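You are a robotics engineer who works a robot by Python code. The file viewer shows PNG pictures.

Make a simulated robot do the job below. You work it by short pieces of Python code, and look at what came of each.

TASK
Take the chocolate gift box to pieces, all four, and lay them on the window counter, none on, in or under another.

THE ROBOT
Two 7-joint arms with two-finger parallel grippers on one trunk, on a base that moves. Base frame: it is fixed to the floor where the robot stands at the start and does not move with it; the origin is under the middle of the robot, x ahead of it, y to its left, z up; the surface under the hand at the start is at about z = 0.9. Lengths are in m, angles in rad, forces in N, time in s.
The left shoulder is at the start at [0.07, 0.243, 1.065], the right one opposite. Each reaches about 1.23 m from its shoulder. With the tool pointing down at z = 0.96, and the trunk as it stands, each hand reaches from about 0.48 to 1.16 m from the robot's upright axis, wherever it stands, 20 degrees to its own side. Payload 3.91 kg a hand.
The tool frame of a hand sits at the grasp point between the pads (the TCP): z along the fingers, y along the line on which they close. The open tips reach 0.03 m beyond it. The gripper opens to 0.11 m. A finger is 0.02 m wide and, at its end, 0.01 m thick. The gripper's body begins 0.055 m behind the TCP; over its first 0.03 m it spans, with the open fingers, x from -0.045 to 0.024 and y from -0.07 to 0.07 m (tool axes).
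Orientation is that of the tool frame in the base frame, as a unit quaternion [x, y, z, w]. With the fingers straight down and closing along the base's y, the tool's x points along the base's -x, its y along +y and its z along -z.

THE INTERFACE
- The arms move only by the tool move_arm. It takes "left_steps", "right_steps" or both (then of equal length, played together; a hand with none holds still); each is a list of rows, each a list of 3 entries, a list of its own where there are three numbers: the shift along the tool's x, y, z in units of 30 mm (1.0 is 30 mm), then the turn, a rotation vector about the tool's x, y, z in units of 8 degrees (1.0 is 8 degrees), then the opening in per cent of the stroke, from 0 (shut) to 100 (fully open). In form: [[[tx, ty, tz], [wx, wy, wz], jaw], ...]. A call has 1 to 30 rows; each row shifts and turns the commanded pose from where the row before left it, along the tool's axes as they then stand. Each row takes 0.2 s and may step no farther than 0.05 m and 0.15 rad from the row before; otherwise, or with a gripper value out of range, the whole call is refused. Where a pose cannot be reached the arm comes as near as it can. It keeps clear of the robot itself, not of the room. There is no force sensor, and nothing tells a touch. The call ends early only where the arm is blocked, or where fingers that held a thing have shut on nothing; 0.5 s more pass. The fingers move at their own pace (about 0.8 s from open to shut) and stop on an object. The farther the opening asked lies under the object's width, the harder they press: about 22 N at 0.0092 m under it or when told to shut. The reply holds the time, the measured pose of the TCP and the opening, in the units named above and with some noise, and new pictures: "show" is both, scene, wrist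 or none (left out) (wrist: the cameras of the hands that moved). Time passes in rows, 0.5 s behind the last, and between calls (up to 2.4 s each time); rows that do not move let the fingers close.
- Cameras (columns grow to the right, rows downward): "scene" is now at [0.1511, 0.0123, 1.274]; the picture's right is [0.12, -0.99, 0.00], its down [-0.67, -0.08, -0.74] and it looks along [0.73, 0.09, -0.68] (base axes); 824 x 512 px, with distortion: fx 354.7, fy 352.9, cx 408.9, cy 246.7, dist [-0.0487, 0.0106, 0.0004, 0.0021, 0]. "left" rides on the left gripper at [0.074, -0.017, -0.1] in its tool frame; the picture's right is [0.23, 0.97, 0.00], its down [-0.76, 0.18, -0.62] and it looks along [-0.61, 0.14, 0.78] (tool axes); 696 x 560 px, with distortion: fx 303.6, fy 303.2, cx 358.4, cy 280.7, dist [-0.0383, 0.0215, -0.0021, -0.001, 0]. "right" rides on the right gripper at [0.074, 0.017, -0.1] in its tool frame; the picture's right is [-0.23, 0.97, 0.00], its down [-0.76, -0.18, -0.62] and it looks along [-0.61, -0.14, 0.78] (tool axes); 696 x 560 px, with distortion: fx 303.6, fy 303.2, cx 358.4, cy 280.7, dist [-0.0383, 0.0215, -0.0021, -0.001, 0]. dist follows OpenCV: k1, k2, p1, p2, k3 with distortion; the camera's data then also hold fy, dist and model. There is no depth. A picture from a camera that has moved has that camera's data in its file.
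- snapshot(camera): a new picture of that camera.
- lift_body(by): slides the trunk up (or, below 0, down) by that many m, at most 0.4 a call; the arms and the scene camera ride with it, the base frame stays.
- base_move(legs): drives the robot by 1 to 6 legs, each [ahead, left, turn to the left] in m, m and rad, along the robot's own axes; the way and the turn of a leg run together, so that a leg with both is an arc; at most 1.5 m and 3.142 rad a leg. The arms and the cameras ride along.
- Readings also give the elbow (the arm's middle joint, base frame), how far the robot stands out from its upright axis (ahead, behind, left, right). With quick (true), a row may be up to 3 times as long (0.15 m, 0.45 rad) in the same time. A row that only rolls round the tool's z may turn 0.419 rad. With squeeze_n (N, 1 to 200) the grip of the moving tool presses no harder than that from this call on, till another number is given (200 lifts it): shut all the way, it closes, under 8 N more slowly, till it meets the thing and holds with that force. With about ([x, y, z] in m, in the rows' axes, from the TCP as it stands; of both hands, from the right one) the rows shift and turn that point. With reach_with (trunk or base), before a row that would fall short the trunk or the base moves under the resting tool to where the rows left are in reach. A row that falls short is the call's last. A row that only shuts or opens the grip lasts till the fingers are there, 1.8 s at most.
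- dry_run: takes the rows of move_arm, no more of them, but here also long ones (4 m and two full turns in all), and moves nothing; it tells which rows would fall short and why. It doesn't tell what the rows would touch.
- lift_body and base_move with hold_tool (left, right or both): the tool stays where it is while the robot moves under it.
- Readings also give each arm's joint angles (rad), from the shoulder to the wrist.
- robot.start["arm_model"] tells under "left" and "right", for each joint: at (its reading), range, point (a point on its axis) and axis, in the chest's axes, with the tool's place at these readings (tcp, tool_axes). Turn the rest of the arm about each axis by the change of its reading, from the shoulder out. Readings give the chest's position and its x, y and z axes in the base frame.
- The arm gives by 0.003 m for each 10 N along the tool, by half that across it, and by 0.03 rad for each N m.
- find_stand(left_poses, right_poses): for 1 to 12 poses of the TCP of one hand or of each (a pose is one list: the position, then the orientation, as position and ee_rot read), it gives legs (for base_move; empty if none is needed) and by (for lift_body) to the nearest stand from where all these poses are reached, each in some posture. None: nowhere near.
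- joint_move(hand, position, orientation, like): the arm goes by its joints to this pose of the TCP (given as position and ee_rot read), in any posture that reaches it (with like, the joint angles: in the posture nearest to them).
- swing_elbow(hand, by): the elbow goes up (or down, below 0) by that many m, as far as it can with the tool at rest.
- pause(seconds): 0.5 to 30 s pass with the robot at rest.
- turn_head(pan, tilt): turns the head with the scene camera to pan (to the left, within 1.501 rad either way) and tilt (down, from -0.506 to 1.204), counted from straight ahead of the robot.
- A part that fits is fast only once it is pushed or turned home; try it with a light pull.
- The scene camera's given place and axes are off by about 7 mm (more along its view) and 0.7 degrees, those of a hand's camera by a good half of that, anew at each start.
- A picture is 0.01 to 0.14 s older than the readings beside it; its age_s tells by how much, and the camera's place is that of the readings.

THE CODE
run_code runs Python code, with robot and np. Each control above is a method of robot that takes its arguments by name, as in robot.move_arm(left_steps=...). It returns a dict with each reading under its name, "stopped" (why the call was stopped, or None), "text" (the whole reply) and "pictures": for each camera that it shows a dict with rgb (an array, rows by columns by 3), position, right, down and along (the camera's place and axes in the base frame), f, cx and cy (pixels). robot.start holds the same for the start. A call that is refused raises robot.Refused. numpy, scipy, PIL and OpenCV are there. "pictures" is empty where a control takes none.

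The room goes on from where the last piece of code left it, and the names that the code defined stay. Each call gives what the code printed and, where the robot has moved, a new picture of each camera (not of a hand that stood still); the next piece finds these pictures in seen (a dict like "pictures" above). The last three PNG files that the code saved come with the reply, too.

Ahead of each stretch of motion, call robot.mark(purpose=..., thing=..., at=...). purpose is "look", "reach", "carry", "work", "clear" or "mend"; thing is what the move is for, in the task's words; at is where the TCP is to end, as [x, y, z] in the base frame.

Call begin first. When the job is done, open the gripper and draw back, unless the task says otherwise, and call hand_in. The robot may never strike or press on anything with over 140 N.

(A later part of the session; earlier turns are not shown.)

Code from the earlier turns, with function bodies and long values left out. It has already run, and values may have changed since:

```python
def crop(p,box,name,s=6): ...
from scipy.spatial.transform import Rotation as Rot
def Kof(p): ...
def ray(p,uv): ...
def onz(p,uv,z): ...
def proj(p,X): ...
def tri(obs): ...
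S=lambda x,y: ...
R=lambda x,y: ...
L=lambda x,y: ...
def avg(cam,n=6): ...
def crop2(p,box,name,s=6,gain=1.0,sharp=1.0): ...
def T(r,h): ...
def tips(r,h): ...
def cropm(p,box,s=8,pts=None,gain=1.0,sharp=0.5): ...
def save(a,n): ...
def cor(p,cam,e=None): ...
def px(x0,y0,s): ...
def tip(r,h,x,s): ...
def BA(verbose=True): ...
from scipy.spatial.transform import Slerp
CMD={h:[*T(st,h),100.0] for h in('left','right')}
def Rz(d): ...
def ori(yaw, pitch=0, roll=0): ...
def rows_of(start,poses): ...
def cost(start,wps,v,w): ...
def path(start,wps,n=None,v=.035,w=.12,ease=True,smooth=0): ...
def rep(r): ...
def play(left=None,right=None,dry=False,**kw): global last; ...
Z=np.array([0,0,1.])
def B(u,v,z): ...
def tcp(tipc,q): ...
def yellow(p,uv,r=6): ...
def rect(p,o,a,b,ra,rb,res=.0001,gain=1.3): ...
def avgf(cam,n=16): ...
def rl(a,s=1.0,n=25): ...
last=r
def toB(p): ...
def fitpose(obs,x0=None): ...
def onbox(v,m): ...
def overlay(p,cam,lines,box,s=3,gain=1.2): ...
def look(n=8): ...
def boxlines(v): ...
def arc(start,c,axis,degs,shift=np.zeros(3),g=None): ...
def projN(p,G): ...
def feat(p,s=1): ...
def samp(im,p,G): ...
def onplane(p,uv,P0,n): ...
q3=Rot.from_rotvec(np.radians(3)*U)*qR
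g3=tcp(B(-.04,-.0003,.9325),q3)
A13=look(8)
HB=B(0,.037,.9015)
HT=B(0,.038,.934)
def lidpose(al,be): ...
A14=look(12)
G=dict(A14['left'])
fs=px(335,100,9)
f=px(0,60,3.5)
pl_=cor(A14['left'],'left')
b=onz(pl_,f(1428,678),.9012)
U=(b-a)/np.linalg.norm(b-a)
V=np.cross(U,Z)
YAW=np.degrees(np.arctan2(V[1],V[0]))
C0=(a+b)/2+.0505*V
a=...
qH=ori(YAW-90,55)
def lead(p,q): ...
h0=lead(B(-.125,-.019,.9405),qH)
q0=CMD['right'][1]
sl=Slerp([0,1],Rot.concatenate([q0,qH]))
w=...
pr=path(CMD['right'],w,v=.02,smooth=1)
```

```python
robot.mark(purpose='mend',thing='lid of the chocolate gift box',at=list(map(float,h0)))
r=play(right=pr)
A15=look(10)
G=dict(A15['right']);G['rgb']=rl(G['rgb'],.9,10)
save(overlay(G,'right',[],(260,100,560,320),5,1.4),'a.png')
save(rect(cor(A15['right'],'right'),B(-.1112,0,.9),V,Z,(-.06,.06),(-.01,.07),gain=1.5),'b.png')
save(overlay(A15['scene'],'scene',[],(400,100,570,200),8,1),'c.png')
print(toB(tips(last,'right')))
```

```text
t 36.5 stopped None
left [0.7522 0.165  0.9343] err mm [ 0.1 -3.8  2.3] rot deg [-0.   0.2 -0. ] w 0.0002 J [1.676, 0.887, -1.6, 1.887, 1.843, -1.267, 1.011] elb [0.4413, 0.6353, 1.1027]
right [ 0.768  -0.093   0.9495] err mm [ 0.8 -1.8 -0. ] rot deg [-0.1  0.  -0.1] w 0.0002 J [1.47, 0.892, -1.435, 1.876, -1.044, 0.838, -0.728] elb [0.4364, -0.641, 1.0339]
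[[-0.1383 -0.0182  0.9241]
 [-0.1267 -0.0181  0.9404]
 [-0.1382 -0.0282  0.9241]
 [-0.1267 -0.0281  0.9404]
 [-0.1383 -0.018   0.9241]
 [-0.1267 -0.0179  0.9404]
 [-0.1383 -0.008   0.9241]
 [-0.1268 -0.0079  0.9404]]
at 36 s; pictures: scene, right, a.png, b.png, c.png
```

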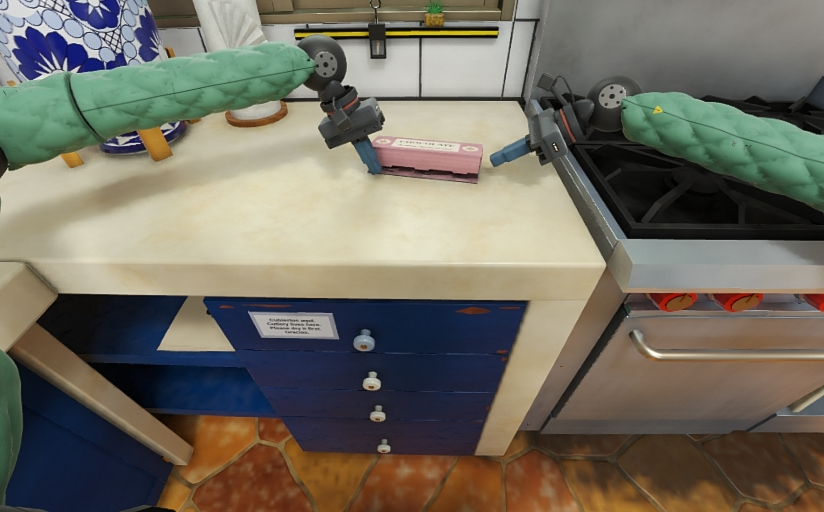

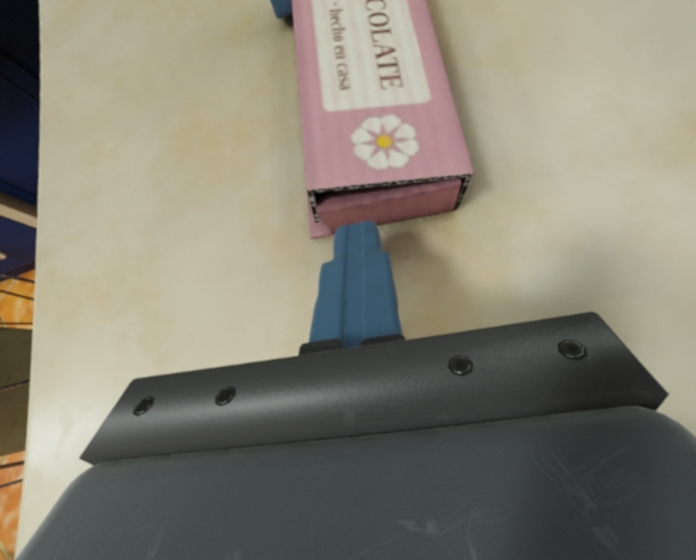

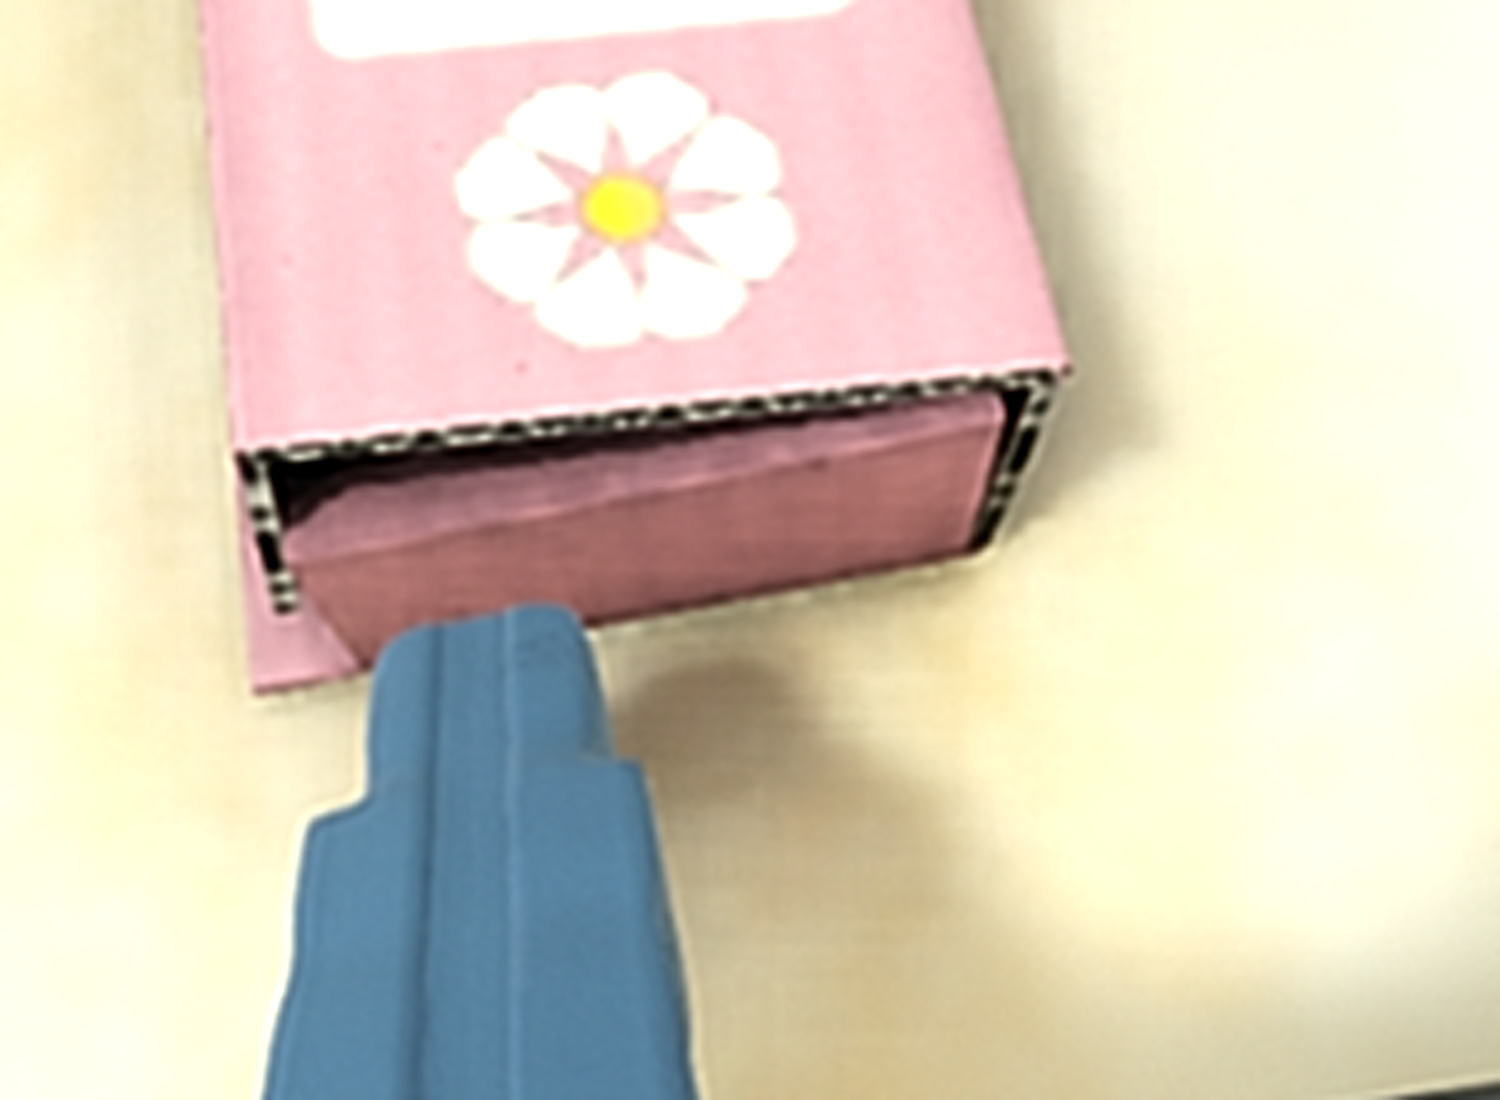

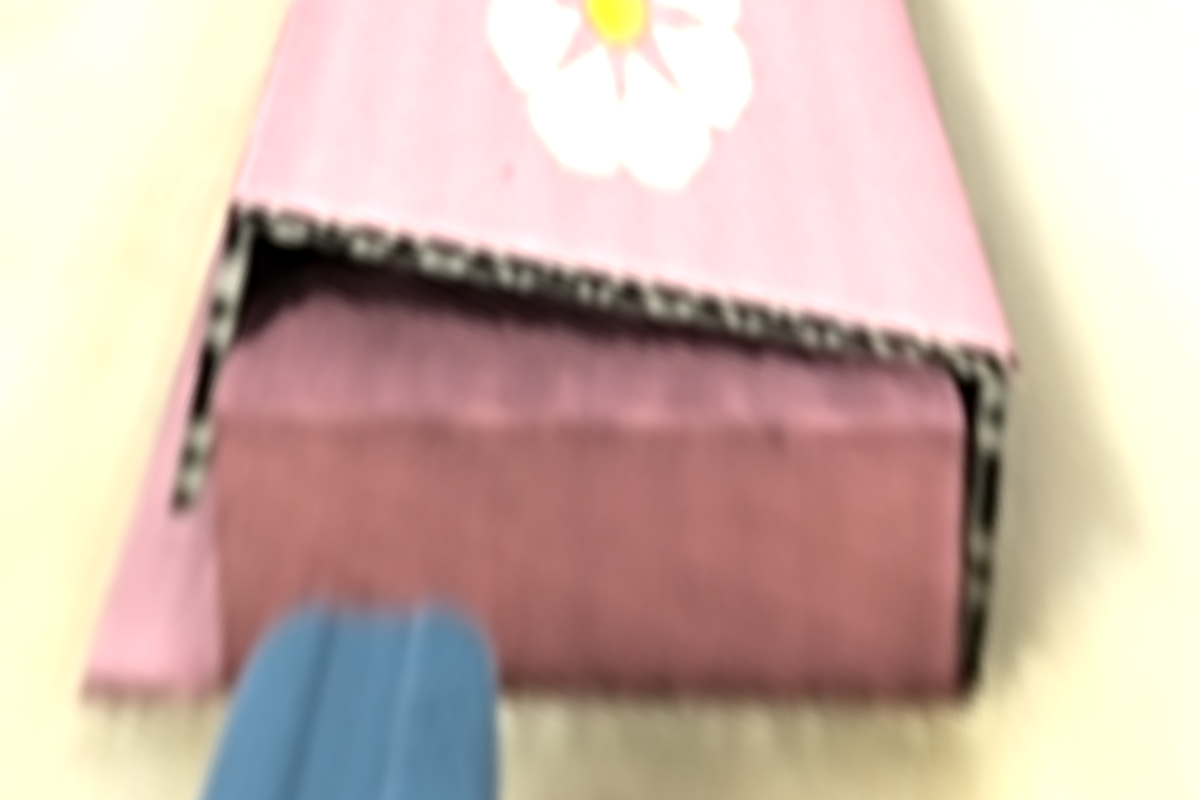

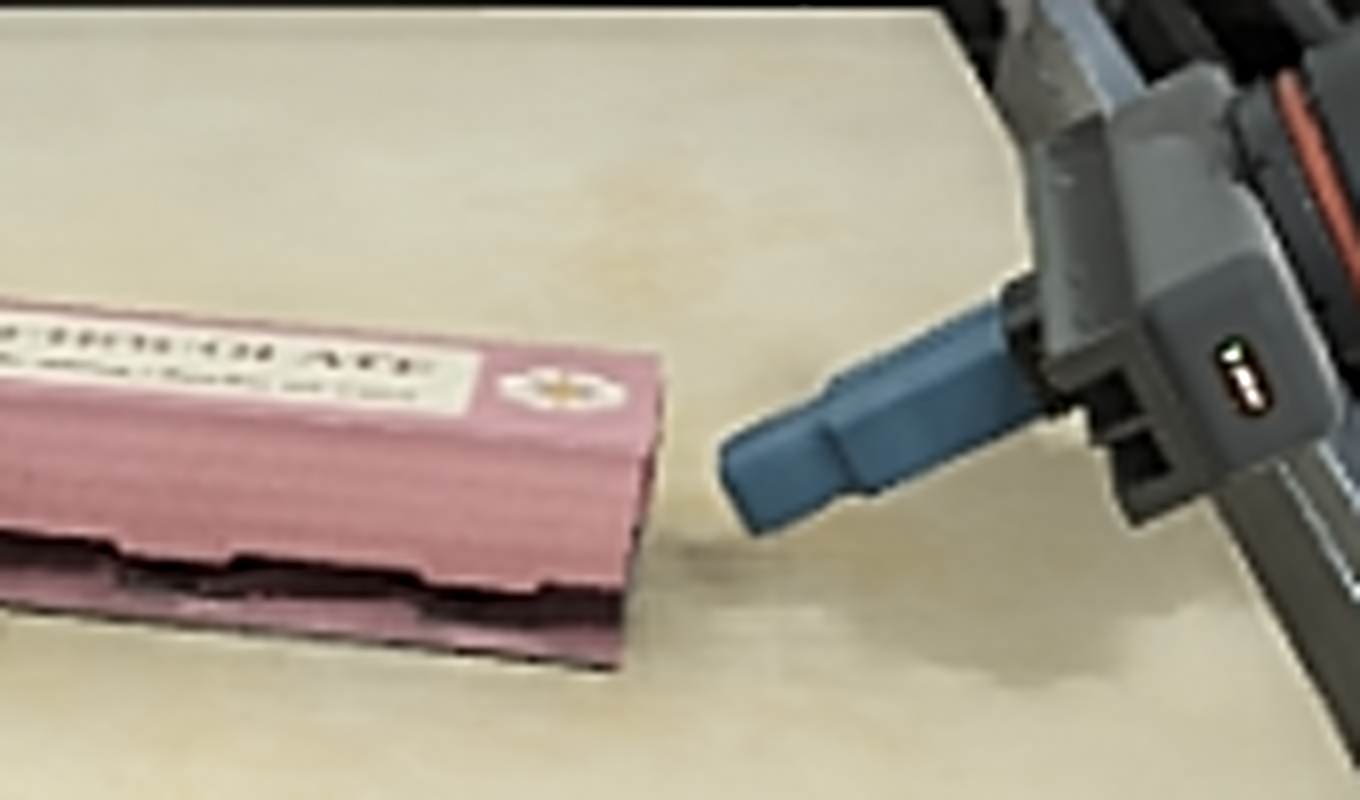

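```python
robot.mark(purpose='work',thing='lid of the chocolate gift box',at=list(map(float,lead(B(-.095,-.014,.953),qH))))
r=robot.swing_elbow(hand='right',by=.13); last=r; rep(r)
pr=[(lead(B(*x),qH),qH,0) for x in[(-.117,-.02,.939),(-.109,-.02,.9385),(-.1055,-.02,.939),(-.102,-.019,.9435),(-.098,-.0165,.949),(-.095,-.014,.953)]]
r=play(right=pr)
A16=look(10)
save(overlay(A16['left'],'left',[],(0,40,440,340),3.5,1.4),'a.png')
save(rect(cor(A16['right'],'right'),B(-.1112,0,.9),V,Z,(-.06,.07),(-.01,.1),gain=1.5),'b.png')
save(overlay(A16['scene'],'scene',[],(350,100,530,200),8,1.3),'c.png')
```

```text
t 38.0 stopped None
left [0.7523 0.165  0.9344] err mm [ 0.2 -3.8  2.4] rot deg [-0.   0.1  0. ] w 0.0002 J [1.679, 0.887, -1.606, 1.888, 1.845, -1.262, 1.011] elb [0.4383, 0.6377, 1.1028]
right [ 0.7686 -0.0927  0.9508] err mm [ 1.4 -1.5  1.3] rot deg [-0.1 -0.   0. ] w 0.0002 J [1.861, 0.862, -1.941, 1.874, -0.665, 0.632, -0.995] elb [0.437, -0.6306, 1.1589]
t 39.6 stopped None
left [0.7523 0.1653 0.9344] err mm [ 0.2 -3.5  2.4] rot deg [-0.   0.1  0.1] w 0.0002 J [1.679, 0.887, -1.606, 1.888, 1.845, -1.264, 1.011] elb [0.4376, 0.6404, 1.1022]
right [ 0.7751 -0.0634  0.9628] err mm [ 0.7 -1.7  0.8] rot deg [-0.   0.2 -0. ] w 0.0002 J [1.88, 0.806, -1.946, 1.855, -0.656, 0.611, -0.963] elb [0.4534, -0.6083, 1.1711]
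at 40 s; pictures: scene, right, a.png, b.png, c.png
```

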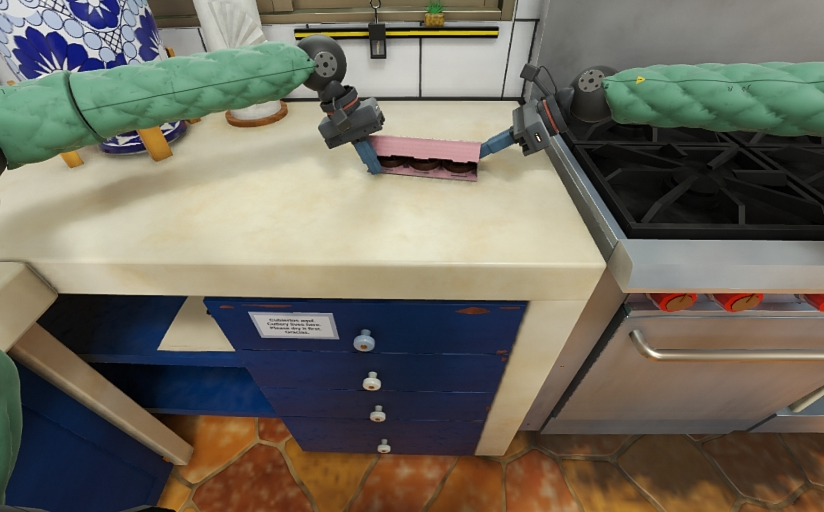

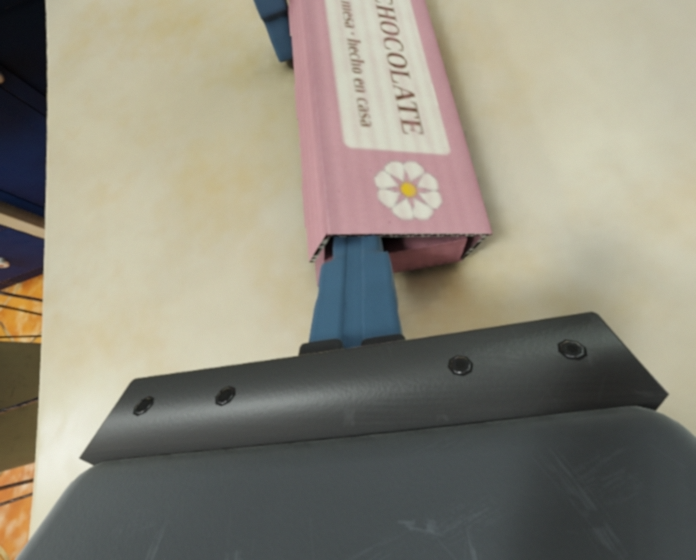

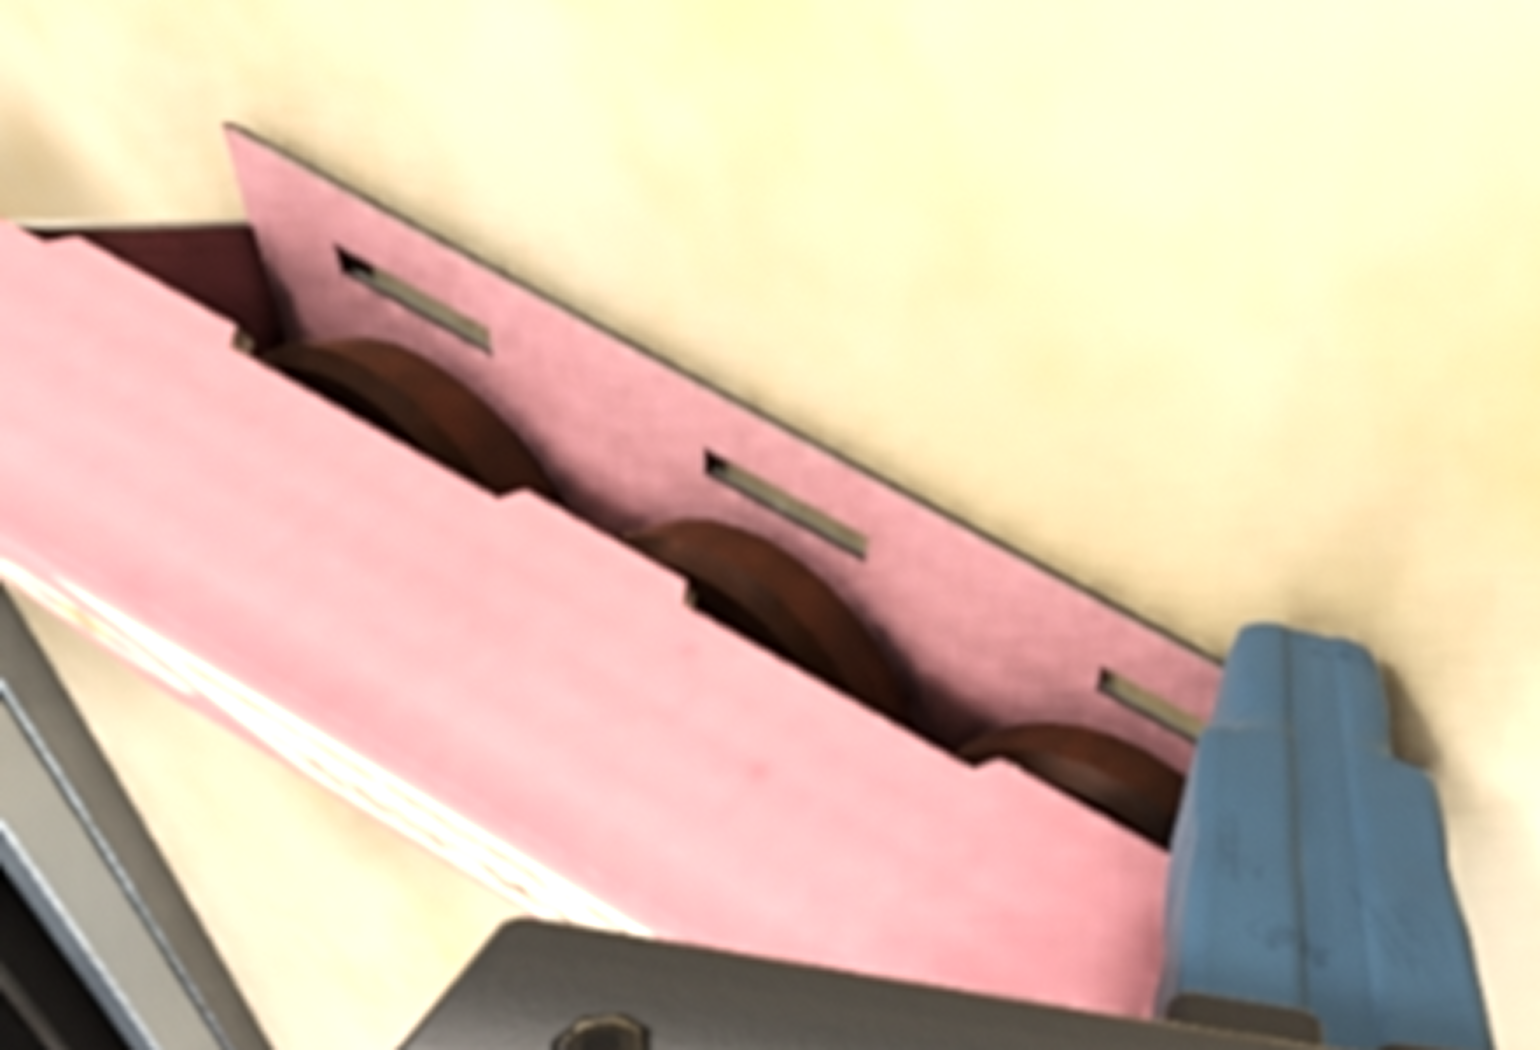

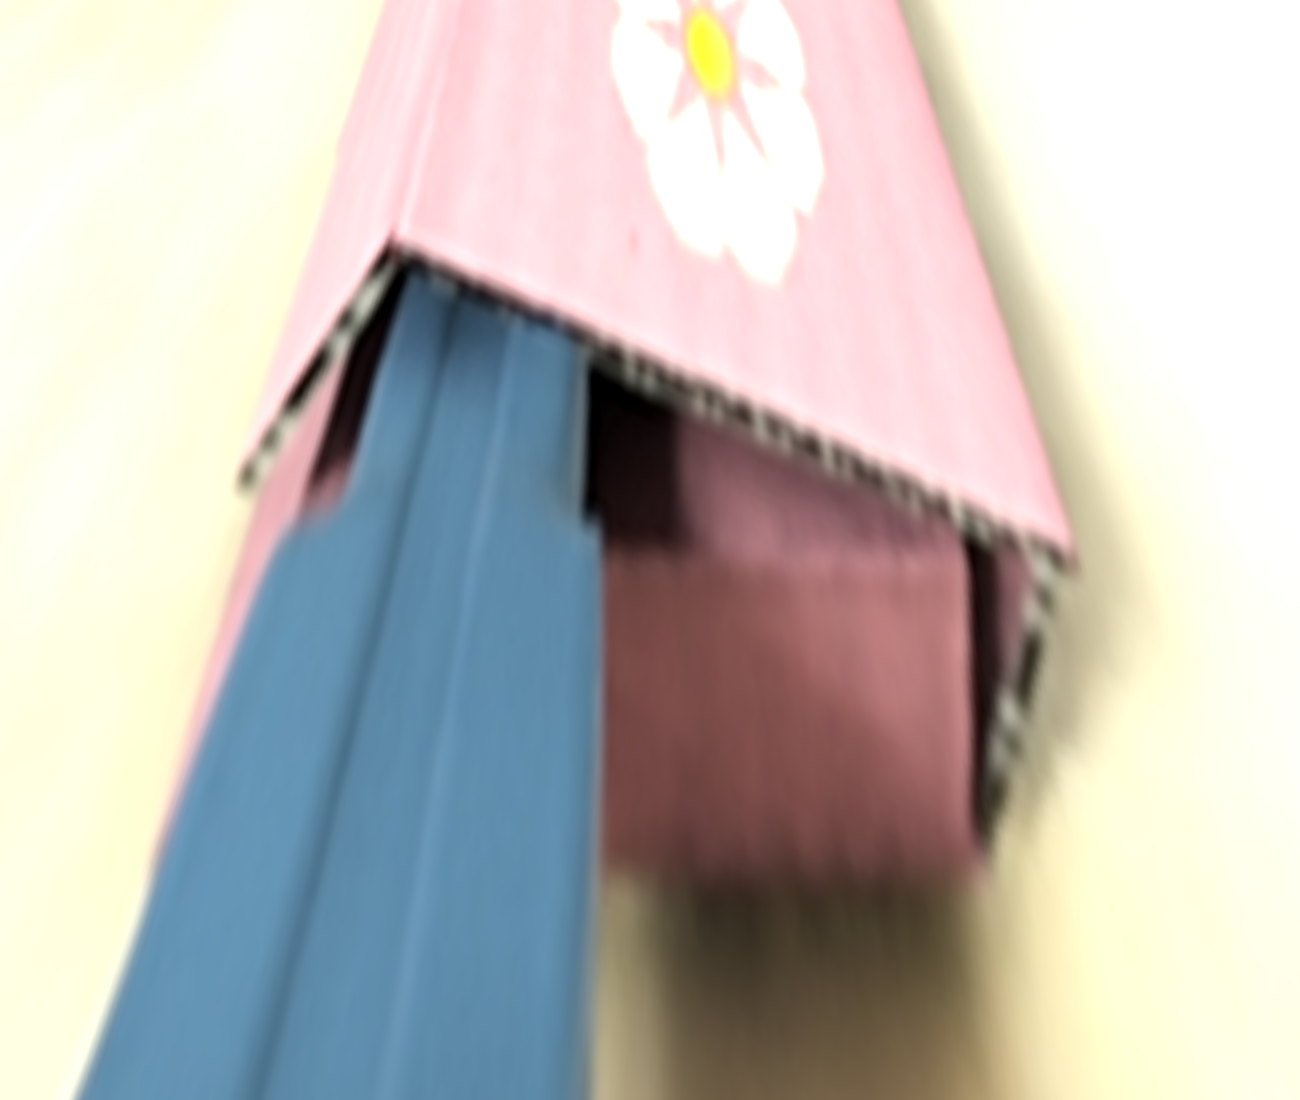

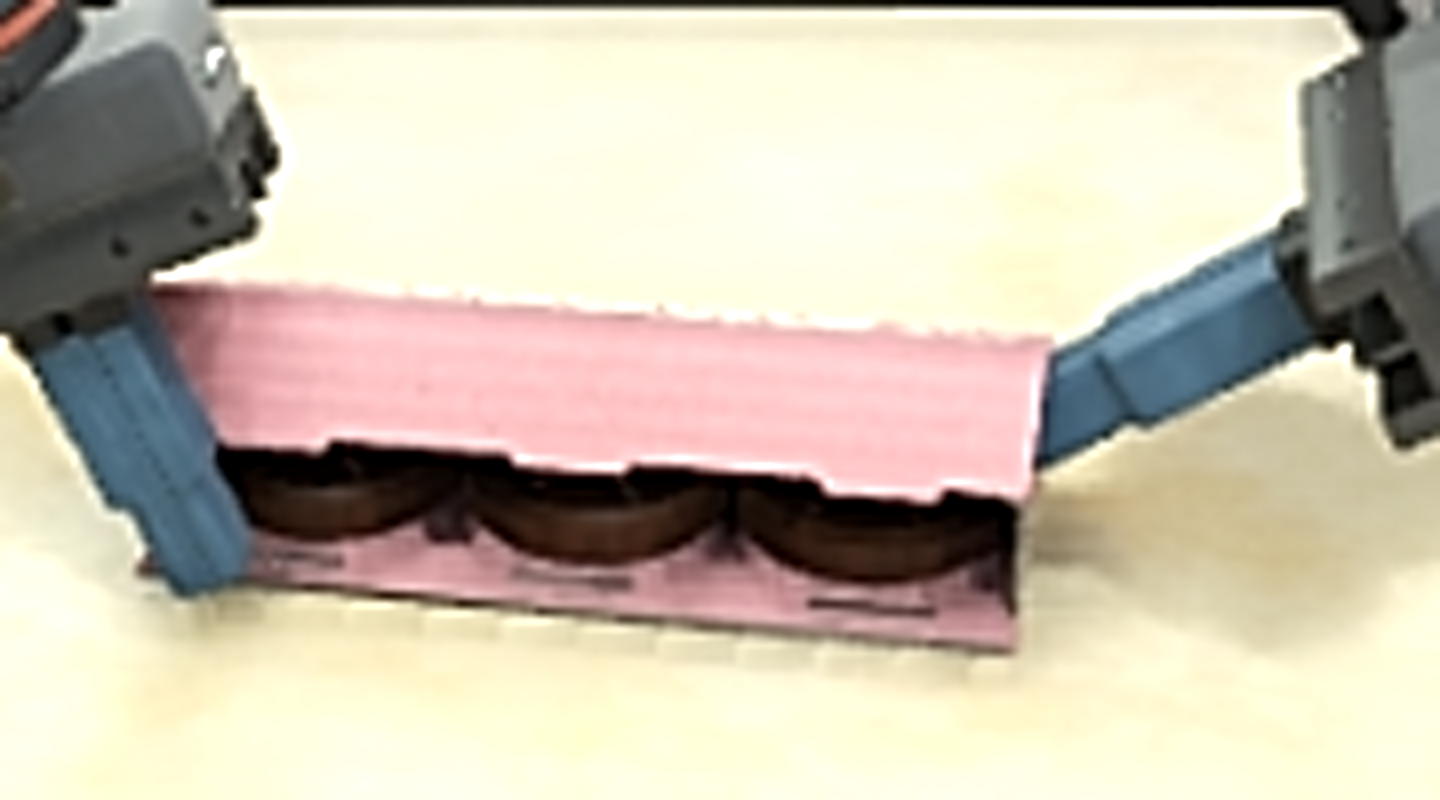

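```python
f=px(0,40,3.5); fs=px(350,100,8); cl=cor(A16['left'],'left'); cs_=cor(A16['scene'],'scene'); cr=cor(A16['right'],'right')
def fromrect(x,y): return proj(cr,B(-.1112,-.06+x*1e-4,1.0-y*1e-4))[0]
for n,ob in dict(flangeR=[(cl,f(222,121)),(cs_,fs(1016,648))],Tn=[(cr,fromrect(395,232)),(cs_,fs(1052,345))],Nb=[(cr,fromrect(238,485)),(cs_,fs(1030,497)),(cl,f(2,220))]).items():
    y,e=tri(ob);print(n,toB(y),e)
for x,y in[(335,245),(705,449),(1100,668),(868,538),(492,335)]: print(toB(onz(cl,f(x,y),.902)))
for x,y in[(320,539),(595,563),(875,580)]: print(toB(onz(cs_,fs(x,y),.903)))
print(toB(onz(cs_,fs(140,570),.9012)))
```

```text
flangeR [-0.1096 -0.0466  0.9039] [array([ 0.5, -0.2]), array([ 0.1, -0.1])]
Tn [-0.1085 -0.0218  0.9713] [array([-0. ,  0.3]), array([-0.1, -0. ])]
Nb [-0.1064 -0.0369  0.9389] [array([ 6.2, -0.6]), array([-1. ,  0.2]), array([-9.9, -8.2])]
[-0.0933 -0.0346  0.902 ]
[-0.0154 -0.0349  0.902 ]
[ 0.0608 -0.0348  0.902 ]
[ 0.017  -0.0351  0.902 ]
[-0.0599 -0.0342  0.902 ]
[ 0.0694 -0.0258  0.903 ]
[-0.0023 -0.025   0.903 ]
[-0.0729 -0.0204  0.903 ]
[ 0.112  -0.0458  0.9012]
at 40 s; pictures: none, as the robot has not moved
```

```python
def boxpts(x,y,z,d=.005):
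    g=[np.linspace(a,b,max(2,int(abs(b-a)/d)+1)) for a,b in(x,y,z)]
    return np.stack(np.meshgrid(*g),-1).reshape(-1,3)
def handpts(h,g):
    w=g/100*.055; cy=-.017 if h=='left' else .017
    fin=[boxpts((-.01,.01),(s*w,s*(w+.01)),(.01,.03),.003) for s in(-1,1)]+[boxpts((-.011,.011),(s*w,s*(w+.015)),(-.055,.01),.004) for s in(-1,1)]
    return np.vstack(fin),np.vstack([boxpts((-.045,.028),(-.07,.07),(-.11,-.055),.007),boxpts((-.04,.04),(-.04,.04),(-.23,-.11),.015),boxpts((.055,.10),(cy-.02,cy+.02),(-.135,-.088),.01)])
from scipy.spatial import cKDTree
def dense(start,poses,k=3):
    out=[];a=start
    for b in poses:
        sl=Slerp([0,1],Rot.concatenate([a[1],b[1]]))
        for t in np.linspace(0,1,k+1)[1:]: out.append((a[0]*(1-t)+b[0]*t,sl(t),a[2]*(1-t)+b[2]*t))
        a=b
    return out
def clear(h,poses,obst):
    tr=cKDTree(obst)
    for i,(p,q,g) in enumerate(poses):
        fi,bo=[p+q.apply(x) for x in handpts(h,g)]
        print(i,'tip',np.round(toB(p+q.apply([0,0,.03])),3),'fing %.1f body %.1f  minz %.4f %.3f'%(tr.query(fi)[0].min()*1e3,tr.query(bo)[0].min()*1e3,fi[:,2].min(),bo[:,2].min()))
def prism(poly,u0=-.11,u1=.114):
    return np.array([B(u,*(np.array(a)*(1-t)+np.array(b)*t)) for a,b in zip(poly,poly[1:]) for t in np.linspace(0,1,20) for u in np.arange(u0,u1,.003)])
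def disc(c,r=.034,z0=.902,z1=.92): return np.array([[c[0]+r*np.cos(a),c[1]+r*np.sin(a),z] for a in np.linspace(0,6.28,70) for z in np.linspace(z0,z1,7)])
ob=np.vstack([prism([(-.039,.939),(-.0218,.9715),(.047,.94)])]+[disc(B(u,.005,0)) for u in(.069,-.002,-.073)]+[CMD['right'][0]+CMD['right'][1].apply(x) for x in handpts('right',0)])
qP=ori(YAW,-35,0); print(qP.apply([0,0,1]))
sl=Slerp([0,1],Rot.concatenate([CMD['left'][1],qP]))
pin=lead(B(-.037,-.0405,.8995),qP)
w=[(tcp(B(.088,-.072,.918),sl(.12)),sl(.12),0),(tcp(B(.02,-.078,.928),sl(.7)),sl(.7),0),(pin-qP.apply([0,0,.02])-.018*V,qP,0),(pin+.007*Z-.004*V,qP,0)]
pl=path(CMD['left'],w,v=.022,smooth=1)+[(pin+.003*Z,qP,0),(pin,qP,0)]
clear('left',pl,ob); r=play(left=pl,dry=True)
```

```text
[ 0.572  -0.0425 -0.8192]
0 tip [ 0.089 -0.061  0.911] fing 11.8 body 22.8  minz 0.9067 0.964
1 tip [ 0.08  -0.07   0.917] fing 21.8 body 32.2  minz 0.9127 0.972
2 tip [ 0.064 -0.074  0.921] fing 27.3 body 42.5  minz 0.9163 0.977
3 tip [ 0.045 -0.076  0.924] fing 28.8 body 51.8  minz 0.9187 0.980
4 tip [ 0.026 -0.076  0.926] fing 28.8 body 61.5  minz 0.9206 0.982
5 tip [ 0.007 -0.074  0.926] fing 26.7 body 67.2  minz 0.9205 0.982
6 tip [-0.013 -0.069  0.924] fing 22.9 body 68.5  minz 0.9186 0.974
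7 tip [-0.028 -0.06   0.921] fing 17.3 body 56.8  minz 0.9155 0.963
8 tip [-0.036 -0.048  0.917] fing 10.2 body 48.5  minz 0.9109 0.956
9 tip [-0.037 -0.036  0.912] fing 2.2 body 41.6  minz 0.9065 0.952
10 tip [-0.037 -0.032  0.908] fing 1.5 body 36.9  minz 0.9025 0.948
11 tip [-0.037 -0.032  0.905] fing 3.0 body 34.7  minz 0.8995 0.945
12 every row is in reach
at 40 s; pictures: scene
```

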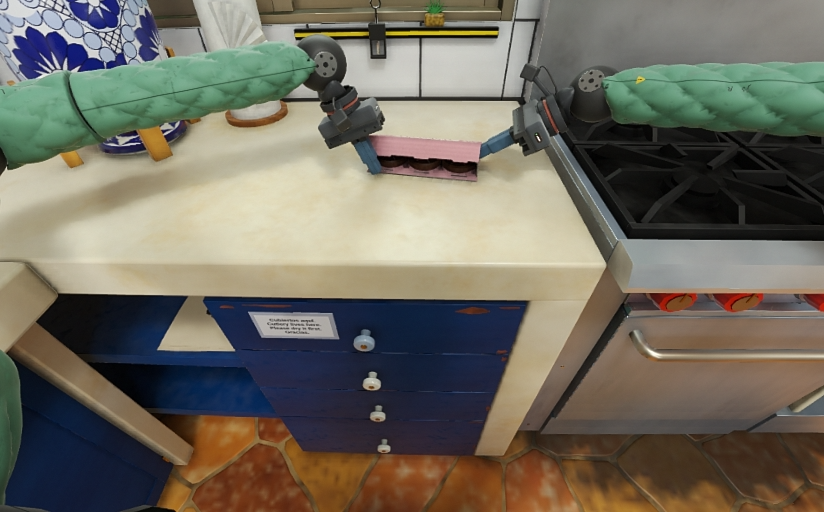

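```python
robot.mark(purpose='reach',thing='front lip of the chocolate gift box',at=list(map(float,pin)))
r=play(left=pl[:9])
A17=look(8)
fl_=[(B(-.1096,-.0466,.9039),B(.112,-.0458,.9012))]
save(overlay(A17['left'],'left',fl_,(60,120,660,400),2.5,1.4),'a.png')
save(rect(cor(A17['right'],'right'),B(-.1092,0,.9),V,Z,(-.06,.07),(-.01,.1),gain=1.5,res=.00015),'b.png')
```

```text
t 42.5 stopped None
left [0.7312 0.0302 0.9438] err mm [ 1.1 -1.2  2.6] rot deg [0.  0.1 0. ] w 0.0002 J [1.798, 0.623, -1.74, 2.108, 1.087, -1.363, 1.492] elb [0.5208, 0.5285, 1.1599]
right [ 0.7757 -0.0637  0.9629] err mm [ 1.3 -2.   0.9] rot deg [ 0.2  0.1 -0.1] w 0.0002 J [1.88, 0.806, -1.944, 1.857, -0.656, 0.609, -0.963] elb [0.4526, -0.6095, 1.1719]
at 43 s; pictures: scene, left, a.png, b.png
```

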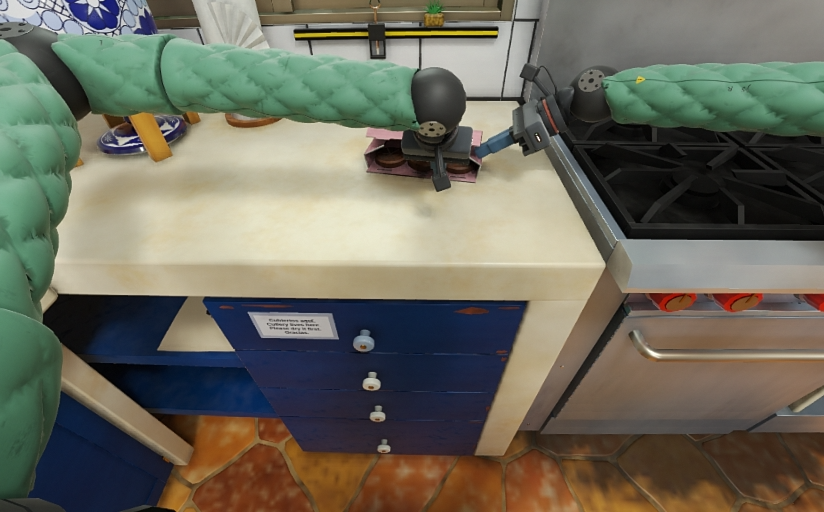

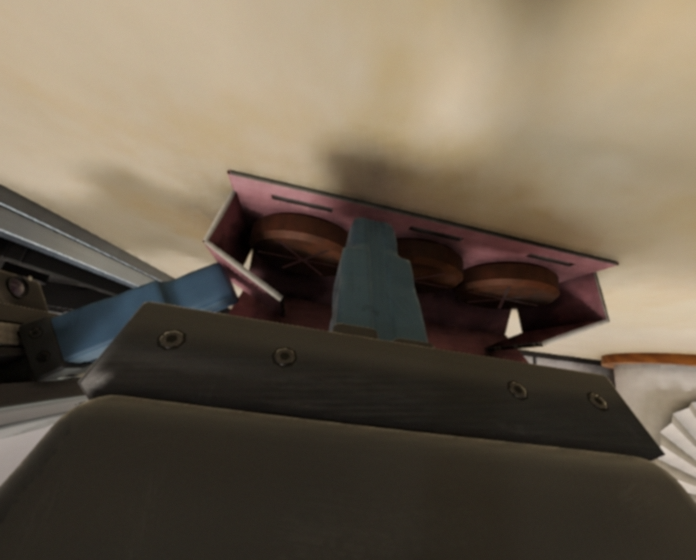

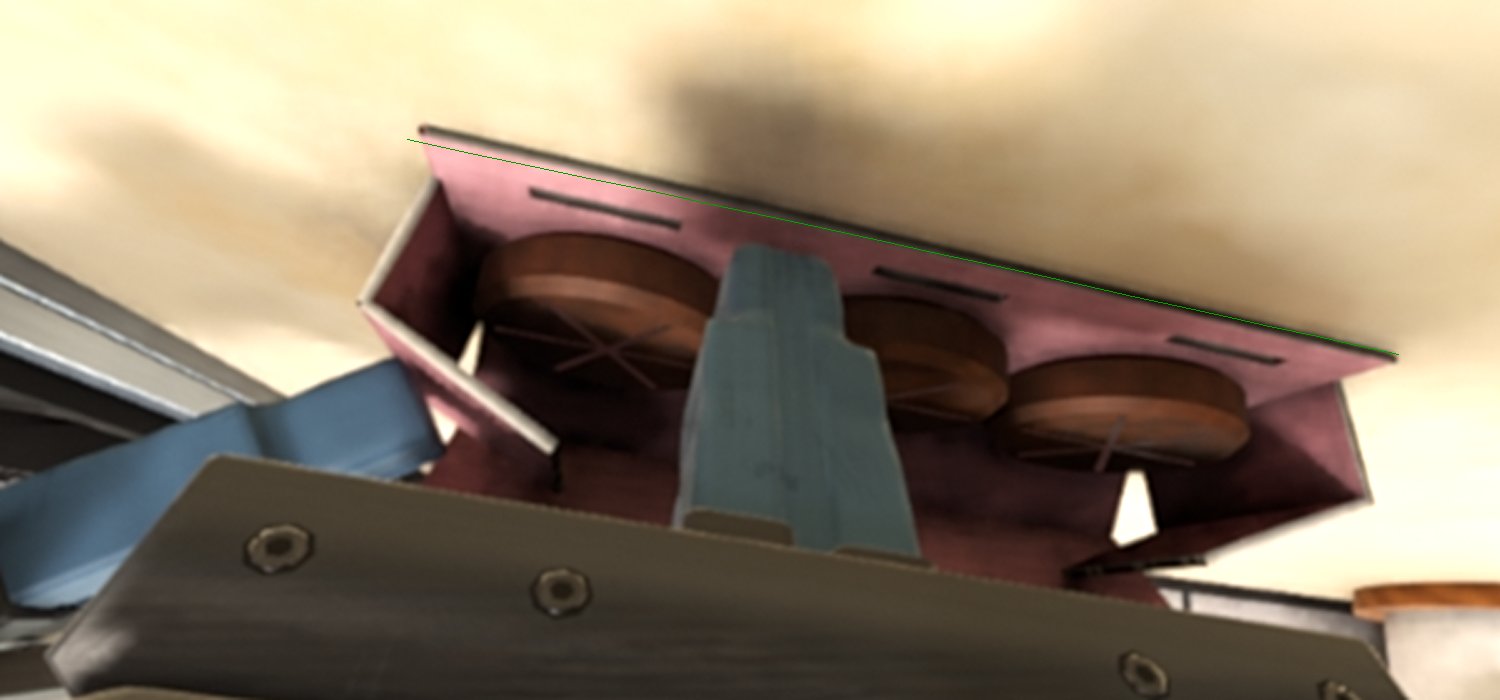

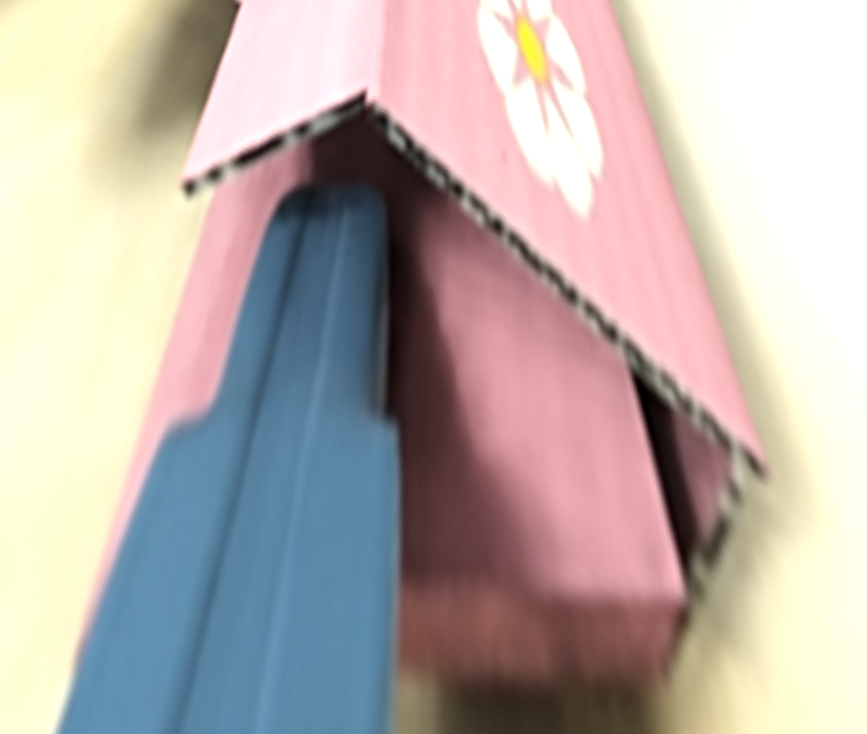

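```python
save(overlay(A17['right'],'right',[],(240,0,540,330),3.5,1.3),'a.png')
save(overlay(A17['scene'],'scene',[],(350,110,530,200),8,1.3),'b.png')
f=px(60,120,2.5); cl=cor(A17['left'],'left'); cr=cor(A17['right'],'right')
a=onz(cl,f(421,135),.9017); b=onz(cl,f(1397,361),.9017); print(toB(a),toB(b),np.linalg.norm(b-a))
for n,x in dict(ERb=(437,180),ERt=(362,303),ERf=(556,447),ELb=(1340,382),ELt=(1368,500),ELf=(1206,560)).items():
    print(n,toB(onplane(cl,f(*x),B(0,-.0315,0),V)))
for n,x in dict(R=(607,351),L=(1110,449)).items():
    print(n,[toB(onz(cl,f(*x),z)) for z in(.917,.919,.921)])
```

```text
[-0.1079 -0.0457  0.9017] [ 0.1141 -0.0436  0.9017] 0.22200652356288822
ERb [-0.1074 -0.0315  0.9026]
ERt [-0.1143 -0.0315  0.9323]
ERf [-0.0721 -0.0315  0.9537]
ELb [ 0.1112 -0.0315  0.9037]
ELt [ 0.1159 -0.0315  0.933 ]
ELf [ 0.0706 -0.0315  0.954 ]
R [array([-0.0688,  0.0127,  0.917 ]), array([-0.0684,  0.007 ,  0.919 ]), array([-0.0681,  0.0012,  0.921 ])]
L [array([0.0787, 0.0135, 0.917 ]), array([0.0746, 0.0078, 0.919 ]), array([0.0705, 0.002 , 0.921 ])]
at 43 s; pictures: a.png, b.png
```

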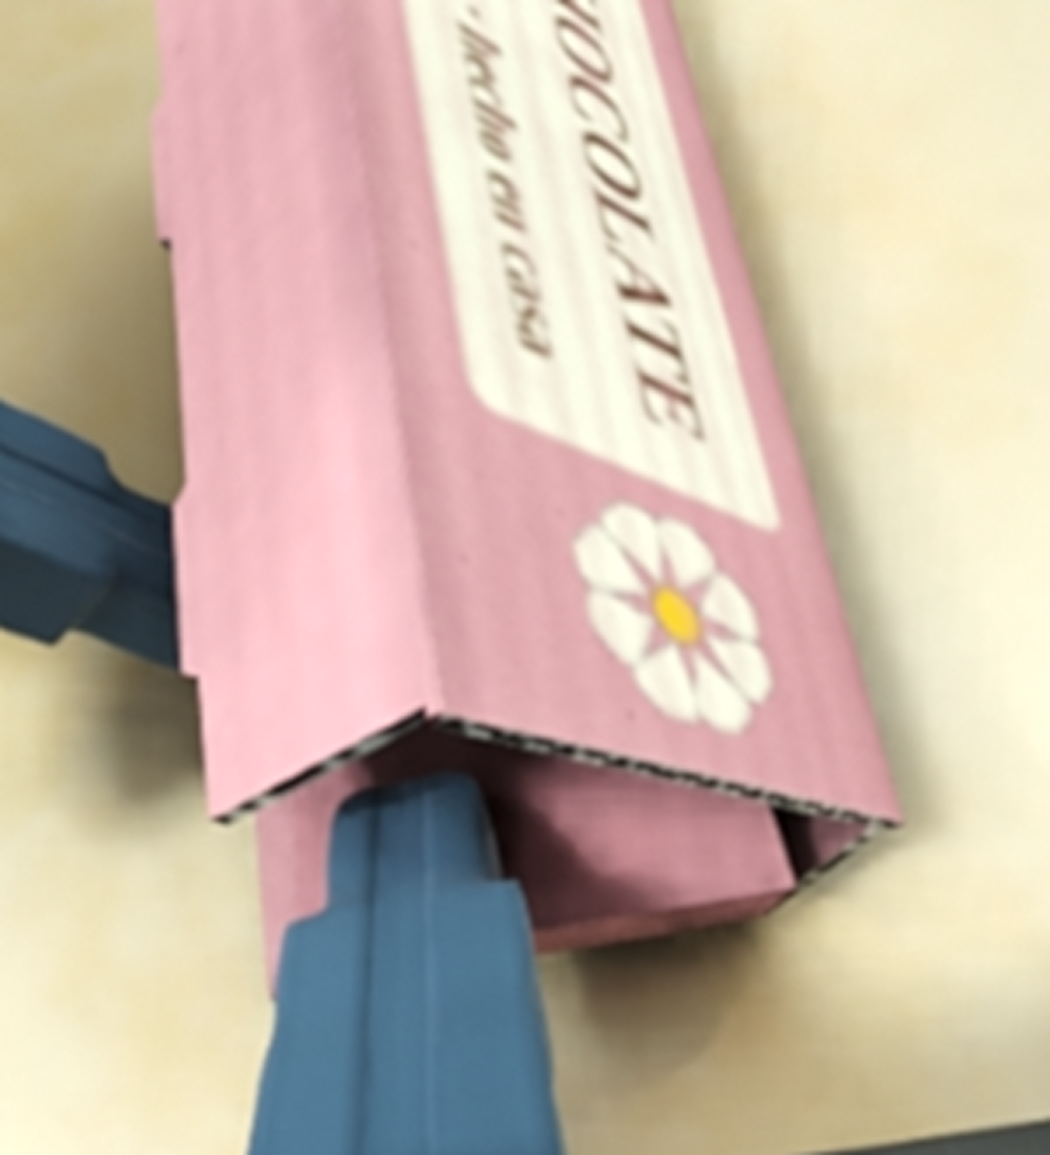

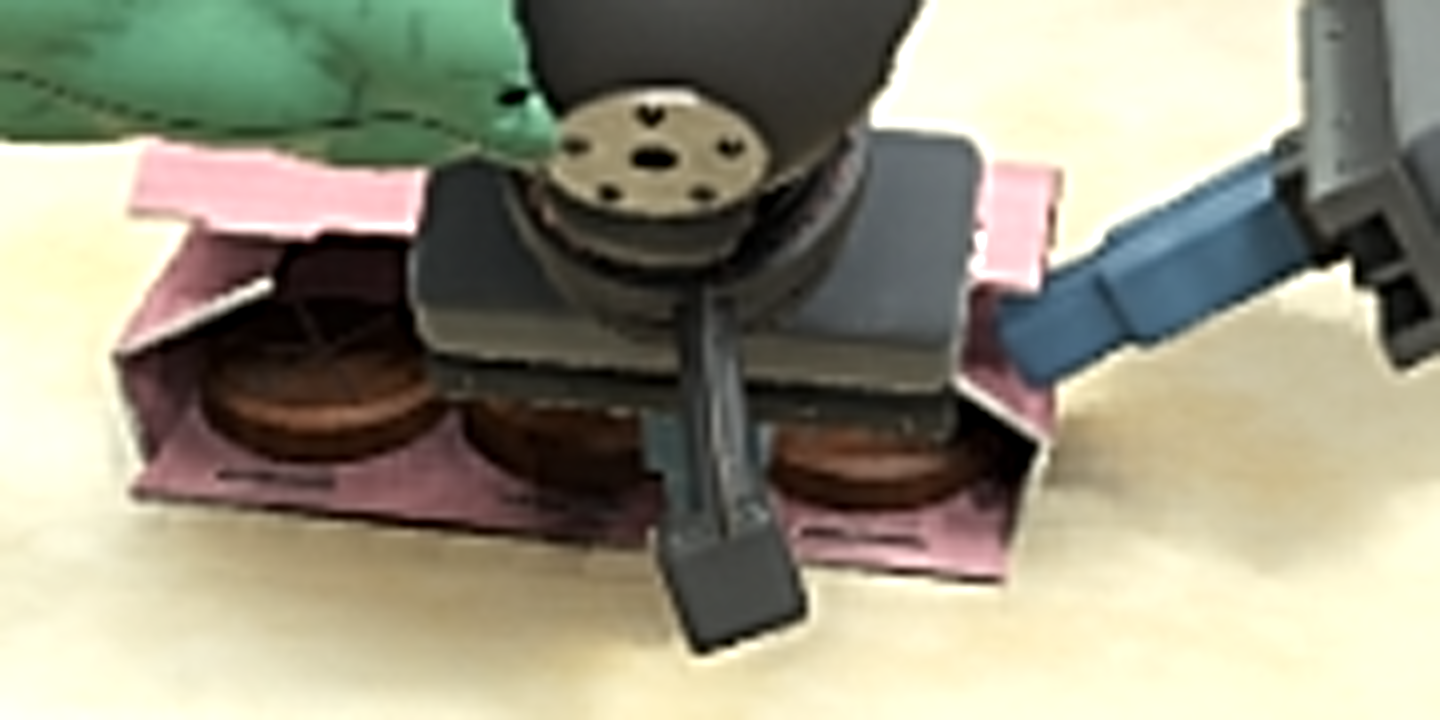

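```python
pin=lead(B(-.033,-.0385,.8982),qP)
pl=[(pin+.009*Z-.005*V,qP,0),(pin+.003*Z,qP,0),(pin,qP,0)]
w=[(lead(B(*x),qH),qH,0) for x in[(-.09,-.008,.965),(-.087,.022,.969),(-.086,.056,.972),(-.086,.085,.970),(-.086,.10,.961)]]
pr=[tuple(CMD['right'])]*2+path(CMD['right'],w,v=.016,smooth=1)
robot.mark(purpose='work',thing='lid of the chocolate gift box',at=list(map(float,pr[-1][0])))
r=play(left=pl,right=pr)
A18=look(8)
save(overlay(A18['left'],'left',[],(60,120,696,400),2.4,1.4),'a.png')
save(overlay(A18['right'],'right',[],(40,0,500,380),3,1.2),'b.png')
save(overlay(A18['scene'],'scene',[],(350,100,530,200),8,1.1),'c.png')
```

```text
t 45.8 stopped None
left [0.7486 0.0322 0.9324] err mm [ 0.7 -0.7  3.9] rot deg [-0.  -0.2  0. ] w 0.0002 J [1.789, 0.62, -1.756, 2.073, 1.07, -1.335, 1.475] elb [0.5238, 0.528, 1.1581]
right [ 0.8889 -0.0614  0.9707] err mm [ 0.1 -0.3  0.7] rot deg [ 0.2  0.1 -0.1] w 0.0002 J [1.787, 0.682, -1.85, 1.545, -0.588, 0.771, -1.075] elb [0.5059, -0.5555, 1.1485]
at 46 s; pictures: scene, right, left, a.png, b.png, c.png
```

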